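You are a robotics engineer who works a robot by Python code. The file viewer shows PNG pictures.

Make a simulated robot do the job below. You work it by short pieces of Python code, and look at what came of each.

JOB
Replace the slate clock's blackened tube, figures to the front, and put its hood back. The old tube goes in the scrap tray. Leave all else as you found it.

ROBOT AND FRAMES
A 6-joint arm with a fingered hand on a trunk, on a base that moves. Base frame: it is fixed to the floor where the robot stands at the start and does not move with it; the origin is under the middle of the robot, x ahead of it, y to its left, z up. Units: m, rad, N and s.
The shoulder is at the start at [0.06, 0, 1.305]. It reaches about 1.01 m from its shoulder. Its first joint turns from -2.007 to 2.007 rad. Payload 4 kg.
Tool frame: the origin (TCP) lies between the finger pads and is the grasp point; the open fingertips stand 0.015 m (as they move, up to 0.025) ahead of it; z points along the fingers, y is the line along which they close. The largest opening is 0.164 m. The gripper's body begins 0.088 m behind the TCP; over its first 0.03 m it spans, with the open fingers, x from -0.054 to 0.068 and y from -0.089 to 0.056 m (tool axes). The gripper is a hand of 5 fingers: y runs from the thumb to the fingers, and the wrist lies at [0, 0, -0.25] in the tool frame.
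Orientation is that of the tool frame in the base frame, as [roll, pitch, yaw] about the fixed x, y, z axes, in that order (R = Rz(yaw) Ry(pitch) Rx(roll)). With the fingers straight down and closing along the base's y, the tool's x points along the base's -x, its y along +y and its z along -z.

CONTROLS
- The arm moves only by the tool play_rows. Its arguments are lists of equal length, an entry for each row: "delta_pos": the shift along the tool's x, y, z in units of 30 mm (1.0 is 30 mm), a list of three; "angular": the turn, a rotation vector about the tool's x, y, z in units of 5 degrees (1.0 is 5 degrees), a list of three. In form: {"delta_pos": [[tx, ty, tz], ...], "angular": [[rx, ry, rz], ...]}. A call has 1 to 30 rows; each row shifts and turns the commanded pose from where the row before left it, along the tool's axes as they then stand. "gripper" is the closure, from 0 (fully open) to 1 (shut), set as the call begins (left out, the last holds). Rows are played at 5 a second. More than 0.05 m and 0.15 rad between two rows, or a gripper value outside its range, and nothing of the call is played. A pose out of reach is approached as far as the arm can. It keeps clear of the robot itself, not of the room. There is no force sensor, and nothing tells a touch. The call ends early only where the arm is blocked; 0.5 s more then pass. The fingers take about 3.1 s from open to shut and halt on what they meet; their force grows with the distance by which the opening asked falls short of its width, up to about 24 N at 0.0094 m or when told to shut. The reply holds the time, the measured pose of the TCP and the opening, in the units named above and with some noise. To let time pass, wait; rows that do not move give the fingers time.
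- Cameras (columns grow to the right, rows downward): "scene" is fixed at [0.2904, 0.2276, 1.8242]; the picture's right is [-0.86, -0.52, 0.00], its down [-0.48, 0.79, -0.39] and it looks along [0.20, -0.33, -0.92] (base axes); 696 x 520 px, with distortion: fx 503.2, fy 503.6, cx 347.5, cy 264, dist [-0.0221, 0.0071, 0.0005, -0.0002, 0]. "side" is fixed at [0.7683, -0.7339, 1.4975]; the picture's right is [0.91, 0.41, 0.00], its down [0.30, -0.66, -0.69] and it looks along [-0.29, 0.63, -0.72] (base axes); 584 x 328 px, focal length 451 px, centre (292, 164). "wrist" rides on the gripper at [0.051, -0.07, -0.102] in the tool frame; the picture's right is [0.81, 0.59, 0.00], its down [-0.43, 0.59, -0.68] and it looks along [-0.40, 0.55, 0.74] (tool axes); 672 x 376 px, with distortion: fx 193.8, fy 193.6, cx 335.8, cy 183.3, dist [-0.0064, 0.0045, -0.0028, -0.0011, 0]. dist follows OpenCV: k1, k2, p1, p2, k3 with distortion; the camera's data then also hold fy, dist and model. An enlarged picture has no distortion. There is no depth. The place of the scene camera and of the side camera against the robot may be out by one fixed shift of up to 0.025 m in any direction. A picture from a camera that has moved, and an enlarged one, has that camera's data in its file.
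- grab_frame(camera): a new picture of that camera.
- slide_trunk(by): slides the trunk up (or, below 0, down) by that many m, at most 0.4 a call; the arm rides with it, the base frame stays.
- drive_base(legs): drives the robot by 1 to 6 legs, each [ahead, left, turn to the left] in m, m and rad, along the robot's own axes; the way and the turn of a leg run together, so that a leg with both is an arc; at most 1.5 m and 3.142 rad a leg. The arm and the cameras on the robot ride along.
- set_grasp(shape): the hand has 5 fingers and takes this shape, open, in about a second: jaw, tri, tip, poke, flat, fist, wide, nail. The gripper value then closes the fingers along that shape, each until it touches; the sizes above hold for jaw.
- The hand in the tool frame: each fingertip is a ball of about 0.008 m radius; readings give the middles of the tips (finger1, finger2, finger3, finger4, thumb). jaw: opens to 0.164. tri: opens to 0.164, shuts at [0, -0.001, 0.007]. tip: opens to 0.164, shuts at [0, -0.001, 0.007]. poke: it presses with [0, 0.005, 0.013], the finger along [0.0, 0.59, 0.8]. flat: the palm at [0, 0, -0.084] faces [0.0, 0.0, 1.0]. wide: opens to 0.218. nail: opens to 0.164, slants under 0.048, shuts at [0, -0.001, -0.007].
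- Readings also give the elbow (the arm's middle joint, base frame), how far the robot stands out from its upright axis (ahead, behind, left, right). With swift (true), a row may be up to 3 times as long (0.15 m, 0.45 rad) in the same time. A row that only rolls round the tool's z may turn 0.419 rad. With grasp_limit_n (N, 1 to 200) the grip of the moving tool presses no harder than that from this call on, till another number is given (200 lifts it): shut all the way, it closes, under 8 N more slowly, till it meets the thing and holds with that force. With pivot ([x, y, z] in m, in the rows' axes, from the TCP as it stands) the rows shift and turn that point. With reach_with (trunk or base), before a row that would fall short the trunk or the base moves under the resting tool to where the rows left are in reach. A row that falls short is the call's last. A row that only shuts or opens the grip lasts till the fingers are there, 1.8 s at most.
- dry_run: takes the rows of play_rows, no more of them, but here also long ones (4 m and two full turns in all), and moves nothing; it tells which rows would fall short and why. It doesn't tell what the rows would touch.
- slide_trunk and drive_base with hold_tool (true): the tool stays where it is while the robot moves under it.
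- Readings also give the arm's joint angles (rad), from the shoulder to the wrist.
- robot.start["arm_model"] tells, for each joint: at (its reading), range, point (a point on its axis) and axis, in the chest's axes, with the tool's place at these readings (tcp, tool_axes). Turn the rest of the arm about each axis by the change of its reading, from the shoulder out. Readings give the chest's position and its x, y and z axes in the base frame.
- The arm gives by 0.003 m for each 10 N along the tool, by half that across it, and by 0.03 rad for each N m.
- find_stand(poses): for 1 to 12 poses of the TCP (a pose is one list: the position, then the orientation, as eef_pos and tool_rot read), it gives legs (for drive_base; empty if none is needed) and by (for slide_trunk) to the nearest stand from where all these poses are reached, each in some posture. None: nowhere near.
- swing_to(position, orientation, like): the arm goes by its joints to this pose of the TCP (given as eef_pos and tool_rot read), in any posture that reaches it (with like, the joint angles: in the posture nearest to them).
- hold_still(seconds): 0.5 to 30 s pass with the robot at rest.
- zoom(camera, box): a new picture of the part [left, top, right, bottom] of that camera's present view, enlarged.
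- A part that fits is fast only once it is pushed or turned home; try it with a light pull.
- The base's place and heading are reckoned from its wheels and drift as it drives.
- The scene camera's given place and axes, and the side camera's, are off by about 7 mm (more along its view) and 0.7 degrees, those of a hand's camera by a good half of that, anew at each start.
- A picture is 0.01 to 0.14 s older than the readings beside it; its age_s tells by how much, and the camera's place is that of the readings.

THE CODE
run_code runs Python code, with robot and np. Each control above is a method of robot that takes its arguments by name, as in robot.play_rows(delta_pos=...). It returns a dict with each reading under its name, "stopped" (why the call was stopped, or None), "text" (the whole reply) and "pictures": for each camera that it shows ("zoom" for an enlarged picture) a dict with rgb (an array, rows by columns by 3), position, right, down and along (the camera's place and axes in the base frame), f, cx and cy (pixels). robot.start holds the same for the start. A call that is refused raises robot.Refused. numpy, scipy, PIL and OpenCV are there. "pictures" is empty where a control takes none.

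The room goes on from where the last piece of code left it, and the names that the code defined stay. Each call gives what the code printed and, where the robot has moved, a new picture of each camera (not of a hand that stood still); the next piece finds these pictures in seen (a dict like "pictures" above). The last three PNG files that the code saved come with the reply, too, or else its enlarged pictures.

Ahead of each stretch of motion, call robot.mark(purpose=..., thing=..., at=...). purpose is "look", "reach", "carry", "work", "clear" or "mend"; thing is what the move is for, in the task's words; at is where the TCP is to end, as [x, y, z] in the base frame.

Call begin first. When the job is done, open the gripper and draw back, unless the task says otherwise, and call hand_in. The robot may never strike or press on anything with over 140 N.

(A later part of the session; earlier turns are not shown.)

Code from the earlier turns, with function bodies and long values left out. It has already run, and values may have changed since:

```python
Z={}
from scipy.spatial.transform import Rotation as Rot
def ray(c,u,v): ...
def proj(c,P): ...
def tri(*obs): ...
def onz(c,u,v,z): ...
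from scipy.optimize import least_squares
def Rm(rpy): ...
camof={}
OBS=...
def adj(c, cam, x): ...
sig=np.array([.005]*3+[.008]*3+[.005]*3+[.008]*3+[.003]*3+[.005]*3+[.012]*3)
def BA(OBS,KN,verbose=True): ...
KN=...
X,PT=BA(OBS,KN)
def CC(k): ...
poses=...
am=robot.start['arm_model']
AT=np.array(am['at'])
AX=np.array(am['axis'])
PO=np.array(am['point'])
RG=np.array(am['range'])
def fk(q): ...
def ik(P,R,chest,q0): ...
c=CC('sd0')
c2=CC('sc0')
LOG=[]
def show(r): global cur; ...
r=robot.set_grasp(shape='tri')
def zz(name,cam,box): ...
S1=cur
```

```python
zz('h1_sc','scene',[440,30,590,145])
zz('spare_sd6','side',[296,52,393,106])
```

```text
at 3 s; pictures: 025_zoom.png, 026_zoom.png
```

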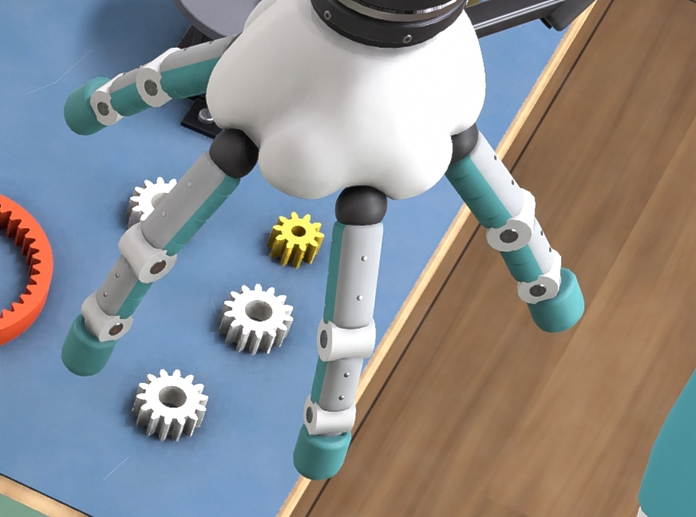

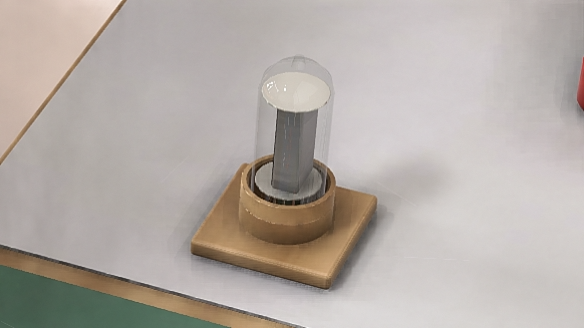

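```python
def tipsof(r): return np.array(r['eef_pos'])+np.array(r['fingertips'])@Rm(r['tool_rot']).T
t1=tipsof(S1)
grp={k:'g0' for k in Z if camof[k]=='wrist'}; grp['w1a']=grp['w1b']='g1'
def add(n,*o): OBS.setdefault(n,[]).extend(o)
add('redtop',('w1a',438,73.5));add('scr2',('w1a',314,168.5));add('scr1',('w1a',351,206.5));add('tab',('w1a',452.5,277.5));add('hub',('w1a',500.5,363.5),('w1b',484,60))
add('brass',('w1b',246,66));add('blk',('w1b',443,102));add('pin',('w1b',498,190));add('blue',('w1b',545,198))
add('hFM',('w1b',85,264));add('hBM',('w1b',131,246));add('hFH',('w1b',258,337));add('hBH',('w1b',303,325))
OBS['hBM'].pop();OBS['hFM'].pop();OBS['hFH'].pop();OBS['hBH'].pop()
c=adj(Z['w1b'],'wrist',X)
for n in['hFM','hBM','hFH','hBH','hbFM']: print(n,proj(c,PT[n]))
KN=[(P,k,u,v,'old') for P,k,u,v in KN]
KN+=[(t1[3],'h1_sc',88,107,''),(t1[2],'h1_sc',88,351,''),(t1[1],'h1_sc',322,456,''),(t1[0],'h1_sc',556,305,''),
     (t1[3],'h1_sd',326,254,''),(t1[2],'h1_sd',366,99,''),(t1[4],'h1_sd',96,283,''),(t1[0],'h1_sd',20,125,'')]
def oldT(y): return Rot.from_rotvec([0,0,y[2]]).as_matrix(),np.array([y[0],y[1],0])
def camx(k,x,y,G):
    c=adj(Z[k],camof[k],x)
    if camof[k]=='wrist':
        g=G.get(grp[k])
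        if g is not None:
            dR=Rot.from_rotvec(g[3:]).as_matrix();c['position']=c['position']+g[:3]
            for a in('right','down','along'): c[a]=dR@c[a]
        old=grp[k]=='g0'
    else: old=True
    if old:
        R,t=oldT(y);c['position']=R@c['position']+t
        for a in('right','down','along'): c[a]=R@c[a]
    return c
def BA(verbose=True):
    global X,Y,G,PT
    names=[n for n in OBS if len(OBS[n])>1];gs=sorted({grp[k] for n in names for k,_,_ in OBS[n] if camof[k]=='wrist'})
    n0=24+6*len(gs)
    p0=np.concatenate([X,np.zeros(n0-21)]+[tri(*[(adj(Z[k],camof[k],X),u,v) for k,u,v in OBS[n]])[0] for n in names])
    def un(p): return p[:21],p[21:24],{g:p[24+6*i:30+6*i] for i,g in enumerate(gs)}
    def res(p):
        x,y,Gg=un(p);C={}
        def g(k):
            if k not in C: C[k]=camx(k,x,y,Gg)
            return C[k]
        r=[x/sig,y/[.005,.005,.006]]+[v/([.0007]*3+[.002]*3) for v in Gg.values()]
        for i,n in enumerate(names):
            for k,u,v in OBS[n]: r.append((proj(g(k),p[n0+3*i:n0+3+3*i])[0]-[u,v])/1.0)
        R,t=oldT(y)
        for P,k,u,v,o in KN: r.append((proj(g(k),R@P+t if o else P)[0]-[u,v])/3.5)
        return np.concatenate(r)
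    s=least_squares(res,p0,loss='soft_l1',x_scale=0.01)
    X,Y,G=un(s.x)
    PT={n:s.x[n0+3*i:n0+3+3*i] for i,n in enumerate(names)}
    if verbose:
        print('x',X,'y',Y,'cost',s.cost);print(G)
        for n in names: print(n,PT[n],[np.round(proj(CC(k),PT[n])[0]-[u,v],1).tolist() for k,u,v in OBS[n]])
        R,t=oldT(Y)
        print([(k,np.round(proj(CC(k),R@P+t if o else P)[0]-[u,v],1).tolist()) for P,k,u,v,o in KN])
def CC(k): return camx(k,X,Y,G)
add('hBM',('w1b',85,264));add('hFM',('w1b',131,246));add('hBH',('w1b',258,337));add('hFH',('w1b',303,325))
BA()
```

```text
hFM [[139.9515 244.856 ]]
hBM [[ 92.2023 264.8837]]
hFH [[308.9142 325.0108]]
hBH [[263.7872 337.4728]]
hbFM [[169.2107 138.3956]]
x [ 0.0023 -0.0018 -0.004  -0.0101 -0.0136  0.0008 -0.001   0.0008  0.0018 -0.0038  0.0131 -0.0016  0.0021 -0.0008  0.0005 -0.004   0.0044 -0.0004
  0.0072 -0.006  -0.0108] y [ 0.0045 -0.0036  0.001 ] cost 28.16616002288282
{'g0': array([-0.0001,  0.0002,  0.    ,  0.0013,  0.0003,  0.0004]), 'g1': array([ 0.    , -0.0002, -0.0001, -0.0005, -0.0004,  0.    ])}
hBM [ 0.8546 -0.3037  0.9398] [[-0.5, 0.2], [-1.3, 0.5], [-0.4, 0.5]]
hFM [ 0.8011 -0.3038  0.9398] [[0.1, -0.4], [0.4, -0.1], [0.6, -0.3]]
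hFH [ 0.8023 -0.1147  0.9406] [[0.1, 0.2], [0.0, -0.2], [-0.6, 0.1]]
hBH [ 0.8559 -0.1147  0.9398] [[-0.1, 0.2], [-0.3, -0.0], [-0.5, 0.1]]
hbFM [ 0.801  -0.3028  0.851 ] [[-0.4, -0.1], [-0.6, 0.1]]
disc4 [ 0.8275 -0.278   0.9152] [[0.2, 0.1], [0.3, -0.1]]
disc2 [ 0.8288 -0.1844  0.9151] [[0.6, 0.2], [1.5, -0.2]]
disc1 [ 0.829  -0.1396  0.914 ] [[0.6, 0.2], [1.4, -0.2]]
sdisc [0.5146 0.1241 0.8847] [[0.0, -0.0], [0.0, -0.5], [-0.3, -1.2]]
c1 [0.4847 0.095  0.8216] [[-0.0, -0.1], [0.1, 0.4], [0.9, 0.6]]
c2 [0.5432 0.0945 0.8223] [[0.0, 0.2], [-0.3, 0.3], [-0.7, 0.9]]
brass [ 0.7009 -0.3132  0.8292] [[0.0, -0.4], [0.3, 0.1], [0.5, -0.1]]
redtop [ 0.456  -0.4279  0.8367] [[0.0, -0.1], [-0.1, 0.1], [0.3, -0.7], [-0.1, 0.4]]
scr1 [ 0.5413 -0.3872  0.8359] [[-0.3, 0.1], [-0.6, -0.1], [0.1, 0.7], [-0.2, -0.3]]
scr2 [ 0.541  -0.4193  0.8361] [[-0.1, 0.2], [-0.4, -0.1], [-0.2, 0.1]]
hub [ 0.5322 -0.2445  0.8583] [[0.1, -0.1], [0.5, -0.1], [-0.2, 0.2], [0.0, -0.2], [0.2, -0.1]]
tab [ 0.5316 -0.2978  0.8248] [[0.0, 0.0], [0.1, -0.6], [-0.1, 0.4], [-0.2, -0.4]]
blk [ 0.6038 -0.1837  0.8299] [[0.1, -0.1], [0.4, 0.2], [0.1, -0.6], [0.2, 0.8]]
pin [ 0.6023 -0.1056  0.8731] [[-0.1, -0.3], [0.4, -0.2], [-0.0, -0.0], [0.4, -0.3]]
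blue [ 0.6032 -0.0063  0.8378] [[-0.2, -0.2], [-0.1, -0.0], [0.2, -0.2]]
boardBR [ 0.729  -0.0711  0.8213] [[-1.1, -0.9], [-0.4, 0.5], [0.3, 0.2]]
boardTR [ 0.8801 -0.0703  1.08  ] [[-1.8, -0.5], [-0.5, 0.2]]
[('hand_sc', [7.5, 6.3]), ('hand_sc', [3.0, 2.1]), ('hand_sc', [-5.5, -0.6]), ('hand_sc', [-6.3, 0.2]), ('hand_sd', [-2.9, -0.6]), ('hand_sd', [-2.3, 1.2]), ('hand_sd', [4.0, -0.4]), ('h1_sc', [-0.9, -0.5]), ('h1_sc', [2.4, -0.3]), ('h1_sc', [-4.8, -2.6]), ('h1_sc', [7.7, -0.6]), ('h1_sd', [3.6, 3.7]), ('h1_sd', [-1.6, 0.3]), ('h1_sd', [4.4, -2.9]), ('h1_sd', [-5.2, -0.5])]
at 3 s; pictures: none, as the robot has not moved
```

```python
from scipy.spatial.transform import Slerp
from scipy.interpolate import PchipInterpolator, CubicSpline
def RD(yaw=0.0): return Rm([np.pi,0,np.pi/2+yaw])
cmdP=np.array(cur['eef_pos']);cmdR=Rm(cur['tool_rot'])
def plan(pts,R1=None,vmax=0.042,wmax=0.125,rot_span=(0,1),nmin=2,P0=None,R0=None,smooth=0.0):
    P0=cmdP if P0 is None else P0;R0=cmdR if R0 is None else R0
    R1=R0 if R1 is None else R1
    W=np.vstack([P0]+[np.array(p,float) for p in pts])
    d=np.r_[0,np.cumsum(np.maximum(np.linalg.norm(np.diff(W,axis=0),axis=1),1e-6))]
    f=PchipInterpolator(d/d[-1],W)
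    u=np.linspace(0,1,400);Q=f(u);s=np.r_[0,np.cumsum(np.linalg.norm(np.diff(Q,axis=0),axis=1)+1e-9)];L=s[-1];s/=L
    rv=Rot.from_matrix(R0.T@R1).as_rotvec()
    for n in range(nmin,120):
        t=(np.arange(n)+0.5)/n;a=min(0.5,2.5/n);w=np.minimum(1,np.minimum(t,1-t)/a);ss=np.cumsum(w)/w.sum()
        Ps=f(np.interp(ss,s,u));k=np.clip((ss-rot_span[0])/(rot_span[1]-rot_span[0]),0,1)
        if np.linalg.norm(np.diff(np.vstack([P0,Ps]),axis=0),axis=1).max()<=vmax and np.abs(np.diff(np.r_[0,k])).max()*np.linalg.norm(rv)<=wmax: break
    Rs=[R0@Rot.from_rotvec(rv*x).as_matrix() for x in k]
    return list(Ps),Rs
def rows(Ps,Rs):
    p,R=cmdP,cmdR;dp=[];an=[]
    for P,Q in zip(Ps,Rs):
        dp.append((R.T@(P-p)/0.03).tolist());an.append((Rot.from_matrix(R.T@Q).as_rotvec()/np.radians(5)).tolist());p,R=P,Q
    return dp,an
def play(Ps,Rs,**kw):
    global cmdP,cmdR
    for i in range(0,len(Ps),30):
        dp,an=rows(Ps[i:i+30],Rs[i:i+30])
        r=robot.play_rows(delta_pos=dp,angular=an,**kw)
        cmdP,cmdR=np.array(Ps[i:i+30][-1]),Rs[i:i+30][-1]
        show(r);print(' cmd',cmdP,'meas-cmd',np.array(r['eef_pos'])-cmdP,'rot err',Rot.from_matrix(Rm(r['tool_rot'])@cmdR.T).as_rotvec())
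        if r['stopped']: print(r['text']);break
    return r
def dry(Ps,Rs):
    dp,an=rows(Ps[:30],Rs[:30]);print(len(Ps),robot.dry_run(delta_pos=dp,angular=an)['text'])
Ps,Rs=plan([[0.66,-0.30,1.05],[0.822,-0.214,0.995]],RD(0),rot_span=(0,0.9))
dry(Ps,Rs)
robot.mark(purpose='reach',thing="the clock's hood",at=[0.828,-0.212,0.915])
r=play(Ps,Rs,gripper=0.38)
```

```text
17 every row is in reach
fingertips at the last pose, as now bent (base frame): [[0.787, -0.104, 1.004], [0.896, -0.162, 0.988], [0.895, -0.268, 0.988], [0.786, -0.326, 1.004], [0.733, -0.214, 0.988]]
t 6.7 stopped None pos [0.8232, -0.2148, 0.9953] rot [3.139, 0.006, 1.573] gap 0.1026
 tips [[0.1133, -0.0365, -0.0108], [0.0344, 0.0473, 0.0073], [-0.0336, 0.0467, 0.0072], [-0.1134, -0.0371, -0.011], [0.0001, -0.0591, 0.0068]]
 q [0.131, 0.918, 0.0, 1.388, -0.005, 0.829, -0.129] base [0.1366, -0.1285, -0.0] chest [0.1375, -0.1314, 1.304]
 cmd [ 0.822 -0.214  0.995] meas-cmd [ 0.0012 -0.0008  0.0003] rot err [-0.006  -0.0026  0.0022]
at 7 s; pictures: scene, wrist, side
```

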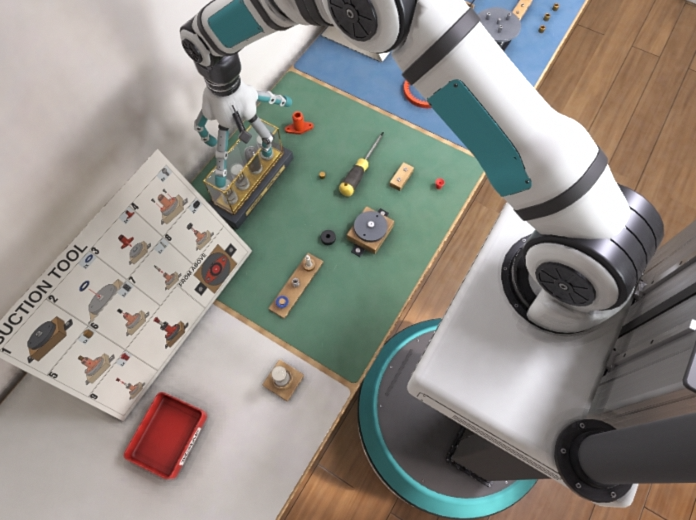

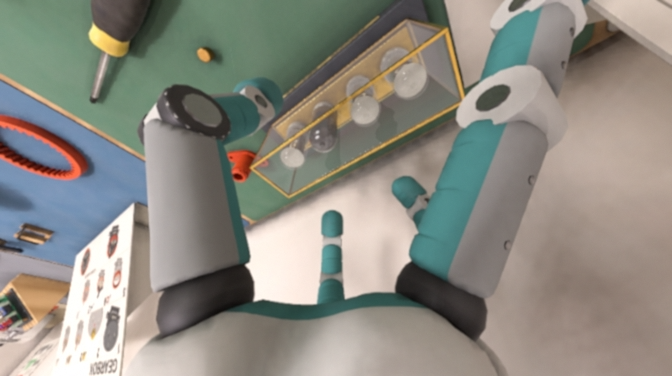

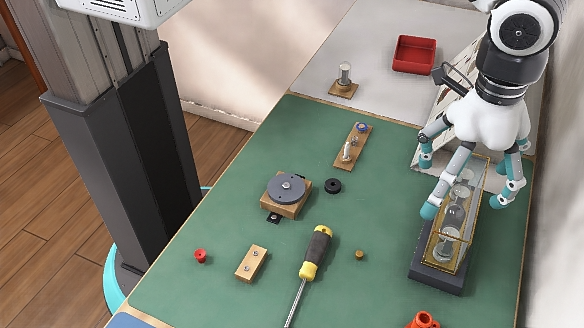

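```python
S2=cur
zz('w2a','wrist',[235,10,485,205]);grp['w2a']='g2'
zz('h2_sd','side',[390,110,560,290])
zz('h2_sc','scene',[180,80,320,215])
t2=tipsof(S2)
for k in ['h2_sd','h2_sc']: print(k,proj(CC(k),t2))
for n in['hFM','hBM','hFH','hBH','disc1','disc2','disc4']: print(n,proj(CC('w2a'),PT[n]))
```

```text
h2_sd [[356.6869   5.8411]
 [436.96   103.1913]
 [426.2142 160.0925]
 [301.4468 185.2295]
 [300.5674  93.3299]]
h2_sc [[230.9648 394.182 ]
 [201.8415 233.4869]
 [279.3922 144.8173]
 [487.2152  83.5343]
 [404.9091 272.2044]]
hFM [[121.2273 302.0699]]
hBM [[195.1195 358.758 ]]
hFH [[495.1797  35.8073]]
hBH [[531.3803 172.8725]]
disc1 [[429.2601 134.2061]]
disc2 [[341.1233 193.5242]]
disc4 [[200.536 284.378]]
at 7 s; pictures: 030_zoom.png, 031_zoom.png, 032_zoom.png
```

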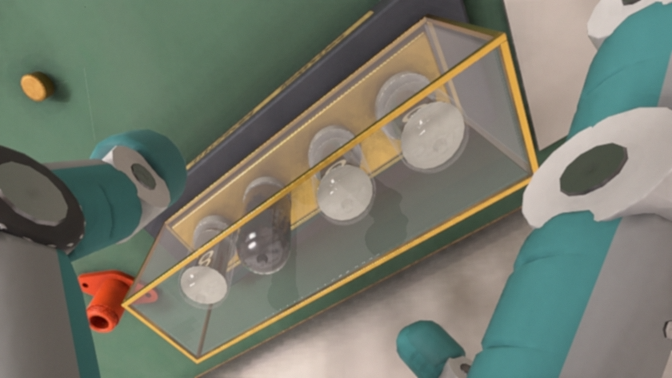

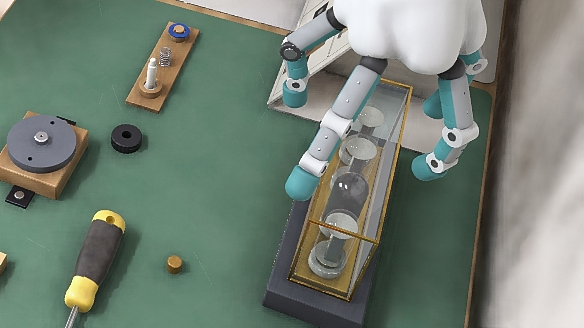

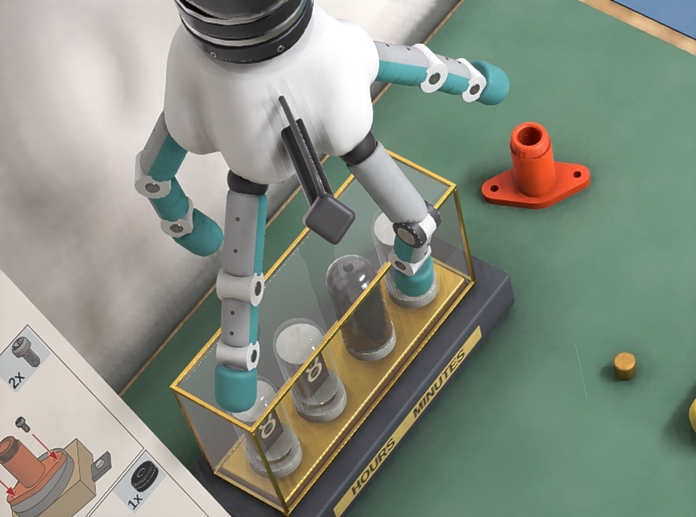

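```python
add('hFM',('w2a',124,305));add('hBM',('w2a',198,361));add('hFH',('w2a',502,37));add('hBH',('w2a',536,176));add('brass',('w2a',32,87))
add('disc1',('w2a',433,134));add('disc2',('w2a',344,194));add('disc4',('w2a',204,286))
add('hbFH',('w2a',427,19),('clock_sc',285,433),('h2_sc',287,511));add('hbFM',('w2a',167,222))
add('hbBM',('clock_sd',328,268),('h2_sd',350,300))
add('tip3',('clock_sc2',347,236),('w2a',253,243),('clock_sc',347,176))
KN+=[(t2[0],'h2_sc',236,390,''),(t2[1],'h2_sc',202,235,''),(t2[3],'h2_sc',490,83,''),(t2[4],'h2_sc',414,278,''),(t2[3],'h2_sd',301,184,''),(t2[2],'h2_sd',427,167,''),(t2[4],'h2_sd',295,96,'')]
BA()
```

```text
x [ 0.0023 -0.0018 -0.004  -0.0101 -0.0136  0.0008 -0.001   0.0008  0.0018 -0.0038  0.0131 -0.0016  0.0021 -0.0008  0.0005 -0.004   0.0044 -0.0004
  0.0072 -0.006  -0.0108] y [0. 0. 0.] cost 295.31565364662674
{'g0': array([0., 0., 0., 0., 0., 0.]), 'g1': array([0., 0., 0., 0., 0., 0.]), 'g2': array([0., 0., 0., 0., 0., 0.])}
hBM [ 0.8523 -0.3021  0.9405] [[-3.3, -4.0], [2.3, 2.4], [2.6, 1.3], [-4.0, -4.6]]
hFM [ 0.7989 -0.3026  0.9404] [[-2.3, -5.2], [3.7, 2.3], [3.3, 0.1], [-5.2, -6.0]]
hFH [ 0.8003 -0.1132  0.9408] [[-2.5, -4.2], [2.9, 1.5], [2.0, 0.1], [-3.6, -11.0]]
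hBH [ 0.8536 -0.1137  0.9407] [[-2.0, -5.2], [2.5, 1.4], [1.8, 0.7], [-2.2, -8.7]]
hbFM [ 0.7984 -0.3002  0.8512] [[-3.4, -2.2], [2.2, 1.2], [-4.1, -5.0]]
disc4 [ 0.8245 -0.2755  0.9162] [[-2.5, -2.9], [3.0, 0.2], [-4.3, -6.0]]
disc2 [ 0.8254 -0.1824  0.9161] [[-0.8, -3.1], [3.2, 0.2], [-2.7, -7.7]]
disc1 [ 0.8256 -0.1377  0.9147] [[-0.7, -3.0], [3.0, 0.3], [-2.0, -8.9]]
sdisc [0.5103 0.1271 0.8847] [[-0.4, -1.0], [0.4, -0.3], [0.4, -0.2]]
c1 [0.4807 0.0978 0.8211] [[-0.4, -1.5], [0.5, 2.0], [1.3, 0.8]]
c2 [0.5387 0.0977 0.8215] [[0.3, 1.0], [-0.3, 1.7], [0.2, 0.9]]
brass [ 0.6984 -0.312   0.8294] [[-1.3, -3.3], [2.0, 2.2], [3.5, -0.6], [-3.4, -4.5]]
redtop [ 0.4526 -0.4258  0.8366] [[-1.3, -1.9], [0.8, 1.6], [-1.0, -0.1], [7.5, -0.5]]
scr1 [ 0.5379 -0.3853  0.8357] [[-1.3, -1.7], [0.2, 1.5], [-1.1, 0.8], [6.2, -1.6]]
scr2 [ 0.5378 -0.4176  0.8368] [[-1.1, -2.6], [0.4, 1.4], [5.7, -0.3]]
hub [ 0.5296 -0.2427  0.858 ] [[-1.5, -2.6], [1.7, 1.5], [-1.5, 0.4], [4.6, -1.1], [4.3, -0.9]]
tab [ 0.5283 -0.2958  0.8243] [[-1.0, -1.6], [0.9, 0.9], [-0.8, 0.4], [5.5, -1.8]]
blk [ 0.6004 -0.1817  0.8298] [[-0.7, -1.9], [1.1, 1.2], [-1.1, -0.2], [4.6, 0.0]]
pin [ 0.5991 -0.1035  0.8729] [[-1.0, -2.2], [1.2, 0.8], [-1.3, 0.4], [4.6, -1.1]]
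blue [ 0.6004 -0.0044  0.8379] [[-1.4, -2.6], [0.9, 0.8], [3.5, -0.5]]
boardBR [ 0.7237 -0.0683  0.8209] [[-0.8, -0.7], [-1.0, 0.6], [1.9, 0.0]]
boardTR [ 0.8744 -0.0684  1.0797] [[-0.9, -0.5], [-1.9, 0.6]]
hbFH [ 0.8026 -0.1139  0.8461] [[-5.4, -3.5], [-3.5, -1.3], [-2.5, 0.4]]
hbBM [ 0.7745 -0.7391  1.4885] [[0.3, -0.2], [-0.4, 0.2]]
tip3 [ 0.8131 -0.2228  0.9449] [[0.8, -1.1], [2.3, -0.6], [1.1, -0.4]]
[('hand_sc', [7.5, 6.3]), ('hand_sc', [3.0, 2.1]), ('hand_sc', [-5.5, -0.6]), ('hand_sc', [-6.3, 0.2]), ('hand_sd', [-2.9, -0.6]), ('hand_sd', [-2.3, 1.2]), ('hand_sd', [4.0, -0.4]), ('h1_sc', [-8.2, -9.3]), ('h1_sc', [-4.8, -10.0]), ('h1_sc', [-12.6, -12.9]), ('h1_sc', [-0.8, -10.7]), ('h1_sd', [8.1, 11.9]), ('h1_sd', [2.2, 6.2]), ('h1_sd', [7.2, 5.5]), ('h1_sd', [-3.5, 6.2]), ('h2_sc', [-9.1, -4.1]), ('h2_sc', [-4.1, -8.9]), ('h2_sc', [-7.3, -6.7]), ('h2_sc', [-13.4, -13.5]), ('h2_sd', [6.2, 6.2]), ('h2_sd', [5.2, -2.5]), ('h2_sd', [10.4, 1.2])]
at 7 s; pictures: none, as the robot has not moved
```

```python
del OBS['hbBM']
BA()
```

```text
x [ 0.0014 -0.0029 -0.0014 -0.0035 -0.0153  0.0009 -0.0003  0.0014  0.0002 -0.0018  0.0108 -0.0022  0.0034 -0.0022  0.0005 -0.0089  0.0021 -0.0007
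  0.0067 -0.0086 -0.0074] y [ 0.0037 -0.0039  0.0022] cost 41.81237128130674
{'g0': array([-0.0001,  0.0003, -0.    ,  0.0012,  0.0005,  0.0004]), 'g1': array([ 0.0001, -0.0002, -0.0001, -0.0006, -0.0002,  0.0006]), 'g2': array([-0.0001,  0.0001,  0.    , -0.0006, -0.0002, -0.0007])}
hBM [ 0.8563 -0.3022  0.9407] [[-1.3, 0.1], [-1.0, 0.5], [-0.2, 0.5], [-0.4, -0.2]]
hFM [ 0.8026 -0.3024  0.9406] [[-0.5, -0.6], [0.7, 0.1], [0.4, -0.3], [-0.6, -0.6]]
hFH [ 0.8035 -0.113   0.9422] [[-0.1, 0.3], [0.1, -0.3], [-0.6, 0.2], [-0.2, -0.1]]
hBH [ 0.8573 -0.1132  0.9413] [[0.3, -0.1], [-0.3, 0.3], [-0.7, -0.2], [0.5, -0.1]]
hbFM [ 0.8027 -0.3008  0.851 ] [[-1.0, 0.3], [-0.3, 0.2], [-0.8, 0.2]]
disc4 [ 0.8291 -0.2764  0.9158] [[-0.4, 0.3], [0.5, 0.1], [-0.9, -0.1]]
disc2 [ 0.8297 -0.1825  0.9162] [[1.0, 0.7], [1.0, -0.4], [0.0, 0.5]]
disc1 [ 0.8297 -0.1378  0.9153] [[1.4, 0.7], [0.8, -0.4], [0.2, 0.5]]
sdisc [0.5147 0.1265 0.8858] [[-0.0, -0.0], [-0.0, -0.5], [-0.4, -1.1]]
c1 [0.4849 0.0976 0.8223] [[-0.1, -0.1], [0.0, 0.4], [1.1, 0.5]]
c2 [0.5436 0.0972 0.823 ] [[0.0, 0.2], [-0.2, 0.2], [-0.6, 0.8]]
brass [ 0.7015 -0.3116  0.8296] [[0.5, -0.5], [-0.2, -0.2], [1.0, -0.0], [0.5, 0.3]]
redtop [ 0.4562 -0.4268  0.8358] [[0.2, -0.0], [-0.0, 0.1], [0.4, -0.5], [-0.3, 0.4]]
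scr1 [ 0.5418 -0.386   0.8353] [[-0.2, 0.1], [-0.6, -0.2], [0.2, 0.7], [-0.3, -0.3]]
scr2 [ 0.5416 -0.418   0.8353] [[-0.0, 0.3], [-0.3, -0.1], [-0.3, 0.1]]
hub [ 0.5326 -0.243   0.8583] [[0.1, -0.0], [0.4, -0.1], [-0.3, 0.2], [0.0, -0.2], [0.2, -0.0]]
tab [ 0.5322 -0.2963  0.8244] [[0.0, 0.1], [0.1, -0.6], [-0.1, 0.4], [-0.2, -0.4]]
blk [ 0.6045 -0.1819  0.8302] [[0.1, -0.2], [0.4, 0.2], [0.1, -0.7], [0.3, 0.8]]
pin [ 0.6029 -0.1038  0.8738] [[-0.1, -0.2], [0.3, -0.2], [-0.2, -0.0], [0.5, -0.3]]
blue [ 0.604  -0.0041  0.8386] [[-0.2, -0.2], [-0.0, 0.0], [0.4, -0.2]]
boardBR [ 0.7302 -0.069   0.8224] [[-1.0, -1.0], [-0.4, 0.4], [0.3, 0.1]]
boardTR [ 0.8811 -0.0693  1.0826] [[-1.7, -0.5], [-0.5, 0.2]]
hbFH [ 0.8045 -0.1133  0.8523] [[-0.4, -0.2], [-0.7, -0.9], [0.1, 0.8]]
tip3 [ 0.7998 -0.2078  0.9781] [[0.3, -0.5], [2.9, -0.3], [0.8, -0.0]]
[('hand_sc', [7.3, 6.8]), ('hand_sc', [2.6, 2.9]), ('hand_sc', [-6.6, -0.3]), ('hand_sc', [-7.1, 0.0]), ('hand_sd', [-2.9, -0.4]), ('hand_sd', [-2.5, 1.9]), ('hand_sd', [4.4, -0.5]), ('h1_sc', [-0.5, -0.8]), ('h1_sc', [2.3, -0.2]), ('h1_sc', [-5.5, -2.8]), ('h1_sc', [7.3, -1.4]), ('h1_sd', [3.4, 3.7]), ('h1_sd', [-1.8, 0.9]), ('h1_sd', [4.8, -3.4]), ('h1_sd', [-4.5, -0.7]), ('h2_sc', [-1.1, 5.2]), ('h2_sc', [4.0, -0.3]), ('h2_sc', [-0.3, 1.4]), ('h2_sc', [-6.1, -5.0]), ('h2_sd', [-1.6, 2.7]), ('h2_sd', [-3.3, -5.1]), ('h2_sd', [3.8, -0.9])]
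at 7 s; pictures: none, as the robot has not moved
```

```python
del OBS['tip3']
def totool(r,P): return Rm(r['tool_rot']).T@(P-np.array(r['eef_pos']))
a,b=CC('h2_sc'),CC('h2_sd')
J={}
for n,p,q in [('f4tip',(490,83),(301,184)),('f4dist',(473,81),(313,165)),('f4mid',(433,68),(336,124)),('thumbtip',(414,278),(295,96)),('thumbmid',(416,224),(292,48))]:
    P,e=tri((a,*p),(b,*q));J[n]=totool(S2,P);print(n,J[n],e)
def segd(P,A,B):
    t=np.clip((P-A)@(B-A)/((B-A)@(B-A)),0,1);return np.linalg.norm(P-A-t*(B-A))
base=J['f4mid']+(J['f4mid']-J['f4dist'])*1.5
for zt in (0.918,0.925,0.930,0.935):
    C=np.array([-0.096,-0.028,zt-0.943])
    print(zt,min(segd(C,J['f4tip'],J['f4dist']),segd(C,J['f4dist'],J['f4mid']),segd(C,J['f4mid'],base)))
```

```text
f4tip [-0.1127 -0.0372 -0.0132] [0.0007, 0.0007]
f4dist [-0.1018 -0.0342 -0.0242] [0.0017, 0.0017]
f4mid [-0.081  -0.0277 -0.0508] [0.0018, 0.0018]
thumbtip [-0.     -0.0621  0.0091] [0.0003, 0.0003]
thumbmid [-0.0009 -0.0739 -0.0427] [0.0007, 0.0007]
0.918 0.006691674454533301
0.925 0.010540523952585276
0.93 0.013837437677535001
0.935 0.017266023543054603
at 7 s; pictures: none, as the robot has not moved
```

```python
robot.mark(purpose='reach',thing="the clock's hood",at=[0.833,-0.208,0.933])
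Ps,Rs=plan([[0.831,-0.209,0.965],[0.8328,-0.2075,0.933]],RD(-0.006),vmax=0.02)
r=play(Ps,Rs,gripper=0.48)
r=play([cmdP]*1,[cmdR]*1,gripper=1.0,grasp_limit_n=12)
HG=cur
zz('w3a','wrist',[200,20,520,260]);grp['w3a']='g3'
zz('h3_sd','side',[390,130,560,300])
zz('h3_sc','scene',[180,90,320,225])
```

```text
t 9.0 stopped None pos [0.8334, -0.209, 0.9331] rot [3.139, 0.005, 1.563] gap 0.085
 tips [[0.1133, -0.0365, -0.0108], [0.0295, 0.0409, 0.0068], [-0.0295, 0.0413, 0.0071], [-0.1134, -0.0371, -0.011], [0.0003, -0.0507, 0.0067]]
 q [0.12, 1.059, 0.0, 1.299, -0.005, 0.778, -0.108] base [0.1366, -0.1285, -0.002] chest [0.1376, -0.1313, 1.304]
 cmd [ 0.8328 -0.2075  0.933 ] meas-cmd [ 0.0006 -0.0015  0.0001] rot err [-0.005  -0.0026 -0.0018]
t 10.9 stopped None pos [0.8332, -0.2089, 0.9327] rot [3.141, 0.003, 1.563] gap 0.0572
 tips [[0.107, -0.0348, -0.0058], [0.0193, 0.0302, 0.0057], [-0.021, 0.0298, 0.0059], [-0.1054, -0.0339, -0.0041], [-0.0001, -0.0362, 0.0068]]
 q [0.12, 1.059, 0.0, 1.299, -0.003, 0.78, -0.11] base [0.1366, -0.1285, -0.002] chest [0.1377, -0.1313, 1.304]
 cmd [ 0.8328 -0.2075  0.933 ] meas-cmd [ 0.0004 -0.0014 -0.0003] rot err [-0.003  -0.0006 -0.0018]
at 11 s; pictures: scene, wrist, side, 035_zoom.png, 036_zoom.png, 037_zoom.png
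```

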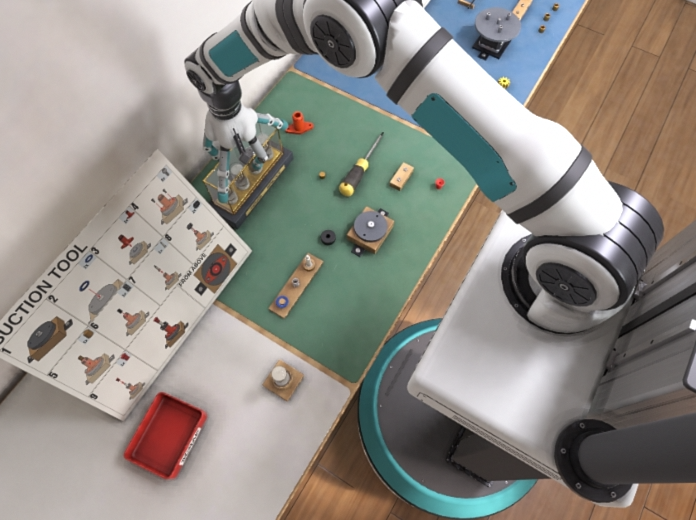

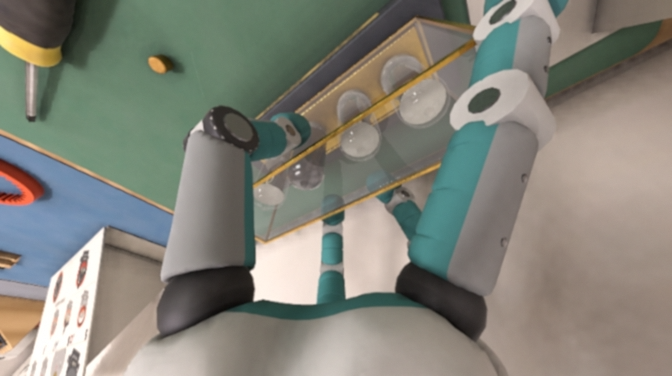

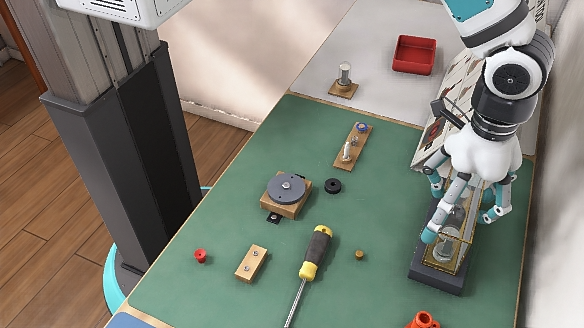

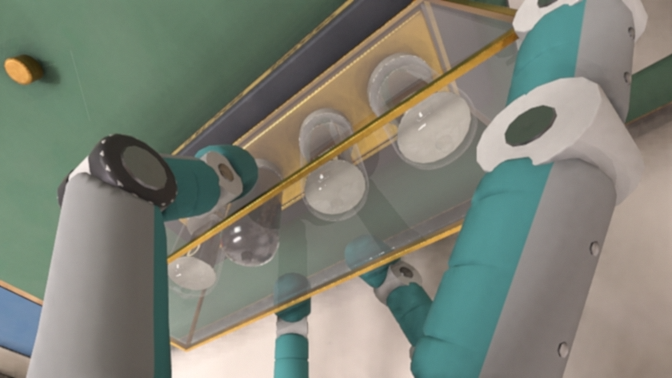

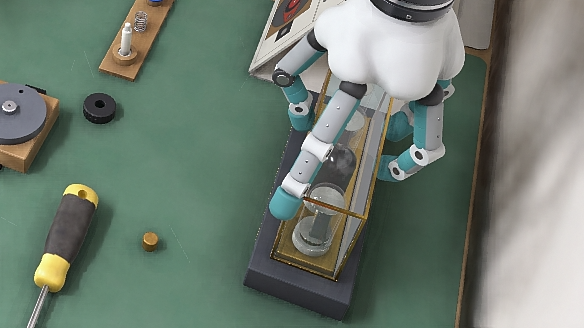

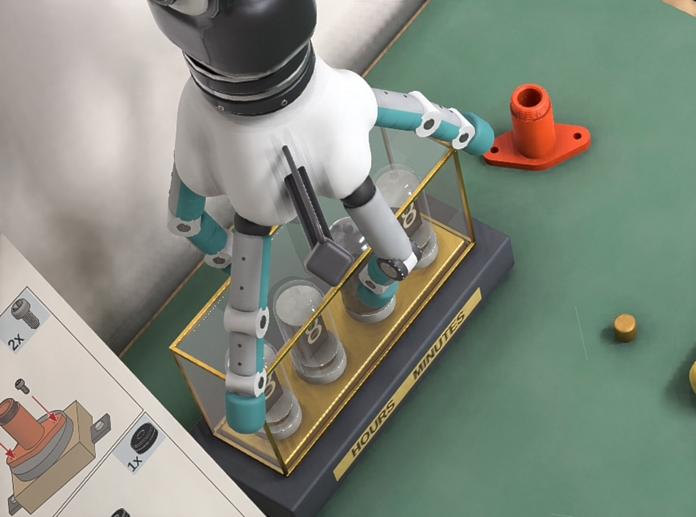

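```python
for k in ['h3_sc','h3_sd','w3a']:
    print(k,{n:np.round(proj(CC(k),PT[n])[0],1).tolist() for n in ['hFM','hBM','hFH','hBH','hbFH','hbFM']})
HOODGRASP=cmdP.copy();HOODR=cmdR.copy()
robot.mark(purpose='carry',thing="the clock's hood",at=[0.69,-0.195,0.904])
Ps,Rs=plan([cmdP+[0,0,0.105]],vmax=0.018)
r=play(Ps,Rs)
S4=cur
zz('w4a','wrist',[200,20,520,260]);grp['w4a']='g4'
zz('h4_sd','side',[390,130,560,300])
zz('h4_sc','scene',[180,90,320,225])
```

```text
h3_sc {'hFM': [454.7, 146.6], 'hBM': [376.9, 107.8], 'hFH': [251.0, 392.0], 'hBH': [171.4, 348.3], 'hbFH': [286.9, 473.7], 'hbFM': [473.4, 243.8]}
h3_sd {'hFM': [293.6, 195.1], 'hBM': [365.6, 218.8], 'hFH': [340.5, 36.5], 'hBH': [402.3, 54.5], 'hbFH': [318.1, 103.4], 'hbFM': [271.2, 256.3]}
w3a {'hFM': [97.0, 307.0], 'hBM': [185.0, 352.1], 'hFH': [537.0, 18.5], 'hBH': [559.9, 183.4], 'hbFH': [421.5, -2.7], 'hbFM': [159.6, 202.5]}
t 13.1 stopped None pos [0.8332, -0.2082, 1.0381] rot [3.139, 0.005, 1.563] gap 0.057
 tips [[0.107, -0.0348, -0.0058], [0.0204, 0.0301, 0.0055], [-0.021, 0.0298, 0.0059], [-0.1034, -0.0342, -0.0046], [-0.0005, -0.0362, 0.0068]]
 q [0.12, 0.866, 0.0, 1.356, -0.005, 0.915, -0.11] base [0.1366, -0.1285, -0.002] chest [0.1377, -0.1313, 1.304]
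 cmd [ 0.8328 -0.2075  1.038 ] meas-cmd [ 0.0004 -0.0007  0.0001] rot err [-0.005  -0.0026 -0.0018]
at 13 s; pictures: scene, wrist, side, 040_zoom.png, 041_zoom.png, 042_zoom.png
```

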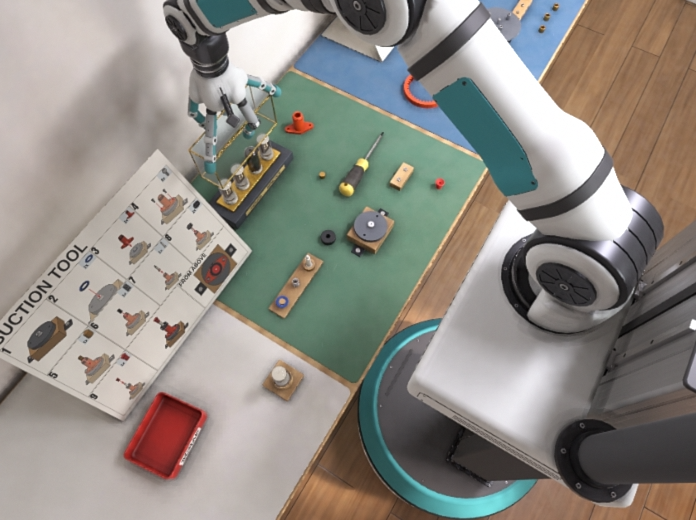

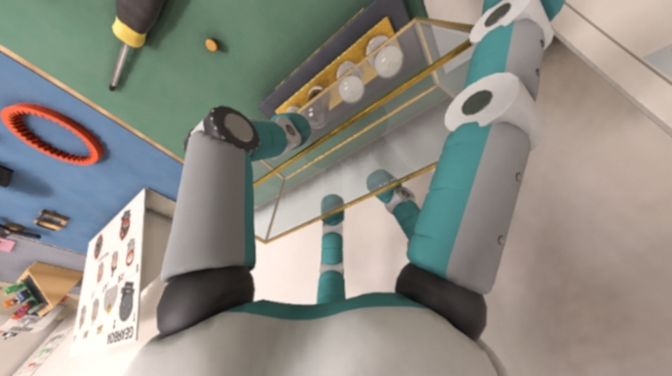

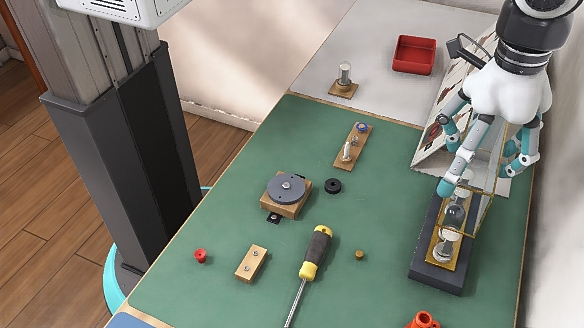

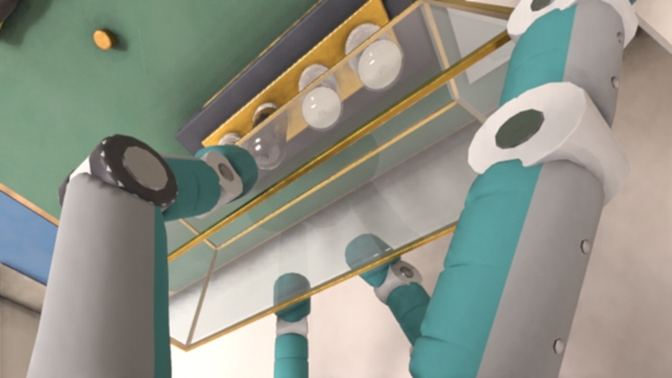

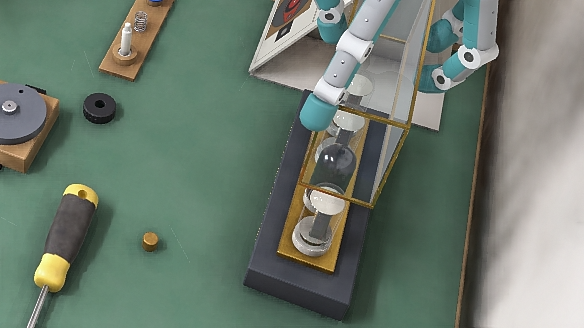

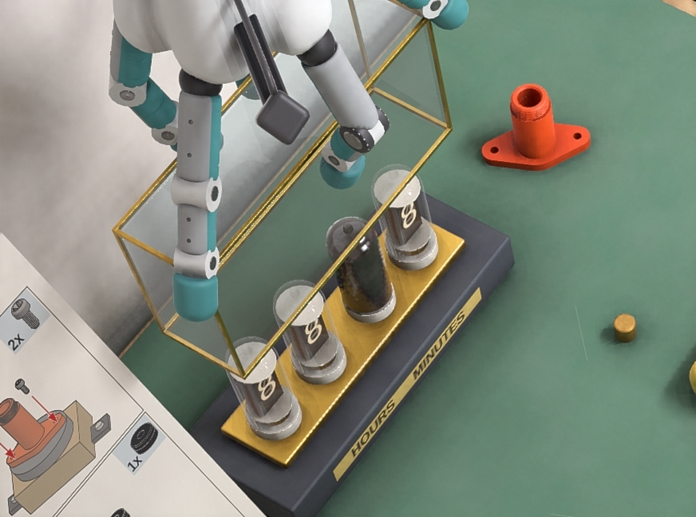

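```python
print(tri((CC('mid_sc'),370,120),(CC('w1a'),346,264)),tri((CC('mid_sc'),394,137),(CC('w1a'),384,251)))
print('scratch',tri((CC('h3_sc'),577,307),(CC('w2a'),86,70)),tri((CC('h3_sc'),586,359),(CC('w2a'),91,140)))
print('scratch',tri((CC('h3_sc'),577,307),(CC('h3_sd'),188,257)),tri((CC('h3_sc'),586,359),(CC('h3_sd'),171,228)))
print('slate bot',tri((CC('h4_sc'),514,264),(CC('h4_sd'),244,285)))
print('slate top',tri((CC('h4_sc'),511,237),(CC('h4_sd'),247,268)))
print('hood bot FM',tri((CC('h4_sc'),451,128),(CC('h4_sd'),299,185)),'BM',tri((CC('h4_sc'),373,91),(CC('h4_sd'),372,206),(CC('w4a'),216,247)))
print('deck FM',tri((CC('h4_sc'),465,240),(CC('h4_sd'),277,251)))
print('block bottom',tri((CC('mid_sc'),452,121),(CC('w1a'),388,194)),tri((CC('mid_sc'),491,64),(CC('mid_sd'),207,291),(CC('w1a'),318,118)))
print('handle end',tri((CC('mid_sc'),290,101),(CC('mid_sd'),360,208)))
print('pin board corner',onz(CC('mid_sc'),180,304,0.826),onz(CC('mid_sc'),225,330,0.826))
zz('m_sc','scene',[280,160,400,250]);zz('m_sd','side',[300,170,420,270])
```

```text
(array([ 0.5831, -0.3395,  0.8178]), [0.0001, 0.0001]) (array([ 0.558 , -0.3349,  0.8184]), [0.001, 0.001])
scratch (array([ 0.7178, -0.2757,  0.8629]), [0.0115, 0.0115]) (array([ 0.7352, -0.3214,  0.7761]), [0.0155, 0.0155])
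scratch (array([ 0.7371, -0.3106,  0.8209]), [0.0001, 0.0001]) (array([ 0.7138, -0.2844,  0.8159]), [0.0, 0.0])
slate bot (array([ 0.7887, -0.3174,  0.8203]), [0.0004, 0.0004])
slate top (array([ 0.7871, -0.3182,  0.8482]), [0.0002, 0.0002])
hood bot FM (array([ 0.8035, -0.3034,  0.9551]), [0.0002, 0.0002]) BM (array([ 0.8559, -0.3019,  0.9565]), [0.0008, 0.0006, 0.0005])
deck FM (array([ 0.8057, -0.2976,  0.8564]), [0.0001, 0.0001])
block bottom (array([ 0.5273, -0.3706,  0.8195]), [0.0002, 0.0002]) (array([ 0.5274, -0.4336,  0.8174]), [0.0009, 0.0007, 0.0008])
handle end (array([ 0.6345, -0.305 ,  0.8498]), [0.0001, 0.0001])
pin board corner [ 0.6213 -0.1272  0.826 ] [ 0.5817 -0.1266  0.826 ]
at 13 s; pictures: 044_zoom.png, 045_zoom.png
```

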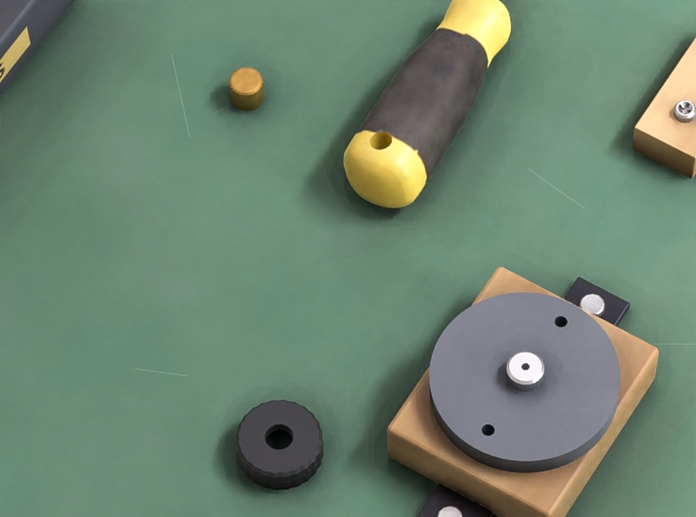

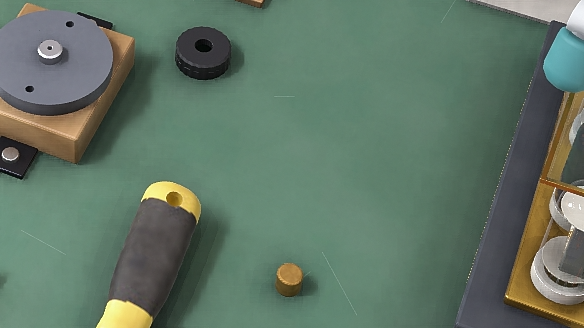

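```python
HOODPARK=np.array([0.697,-0.191,0.9022])
robot.mark(purpose='carry',thing="the clock's hood",at=HOODPARK.tolist())
Ps,Rs=plan([[0.755,-0.198,1.028],[0.699,-0.191,0.965],[0.697,-0.191,0.915]],vmax=0.035)
P2,R2=plan([HOODPARK],P0=Ps[-1],R0=Rs[-1],vmax=0.006)
r=play(Ps+P2,Rs+R2)
S5=cur
zz('w5a','wrist',[200,20,520,260]);grp['w5a']='g5'
zz('h5_sd','side',[310,130,480,300])
zz('h5_sc','scene',[220,120,360,255])
```

```text
t 16.0 stopped None pos [0.6982, -0.1913, 0.9021] rot [3.139, 0.005, 1.563] gap 0.0563
 tips [[0.107, -0.0348, -0.0058], [0.0211, 0.0297, 0.0064], [-0.0212, 0.0287, 0.0065], [-0.1034, -0.0344, -0.004], [-0.0005, -0.0362, 0.0068]]
 q [0.117, 0.871, 0.0, 1.829, -0.007, 0.436, -0.103] base [0.1366, -0.1285, -0.002] chest [0.1372, -0.1313, 1.304]
 cmd [ 0.697  -0.191   0.9022] meas-cmd [ 0.0012 -0.0003 -0.0001] rot err [-0.005  -0.0026 -0.0018]
at 16 s; pictures: scene, wrist, side, 047_zoom.png, 048_zoom.png, 049_zoom.png
```

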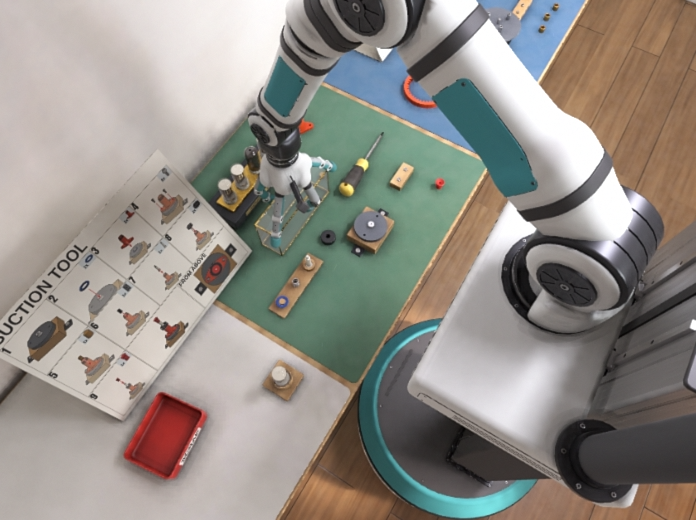

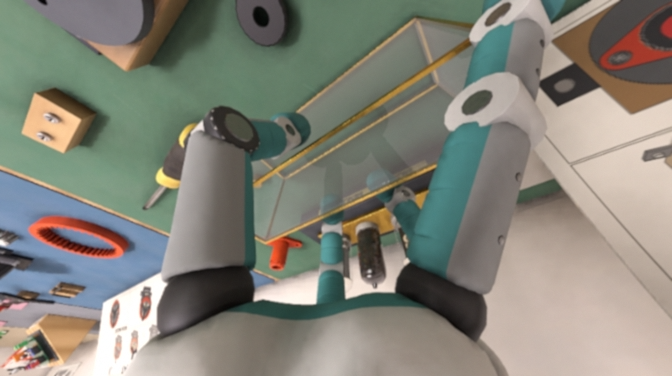

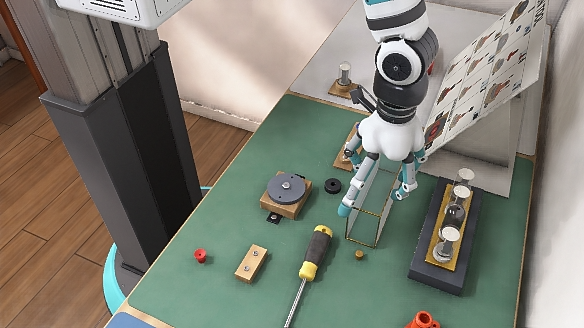

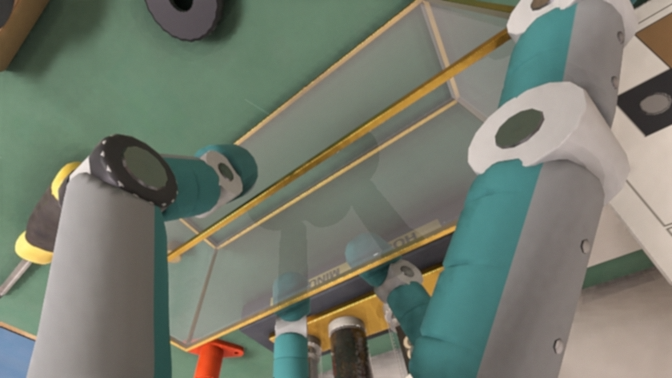

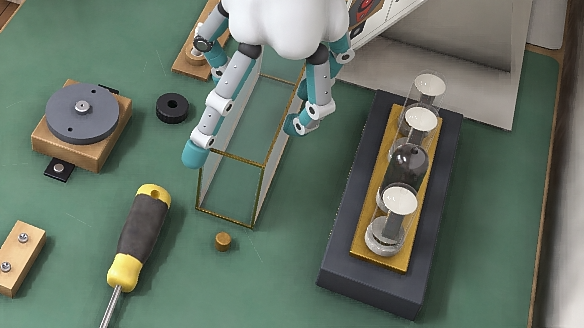

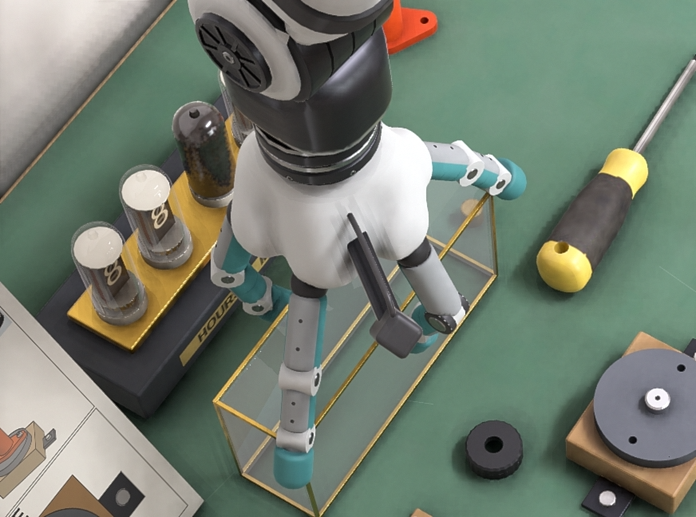

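```python
print('hood bot FM',tri((CC('h5_sc'),496,273),(CC('h5_sd'),197,207)))
zz('w5b','wrist',[315,205,425,300]);grp['w5b']='g5'
zz('t5_sd','side',[405,175,502,265])
zz('t5_sc','scene',[210,130,326,217])
```

```text
hood bot FM (array([ 0.668 , -0.2839,  0.8214]), [0.0002, 0.0002])
at 16 s; pictures: 051_zoom.png, 052_zoom.png, 053_zoom.png
```

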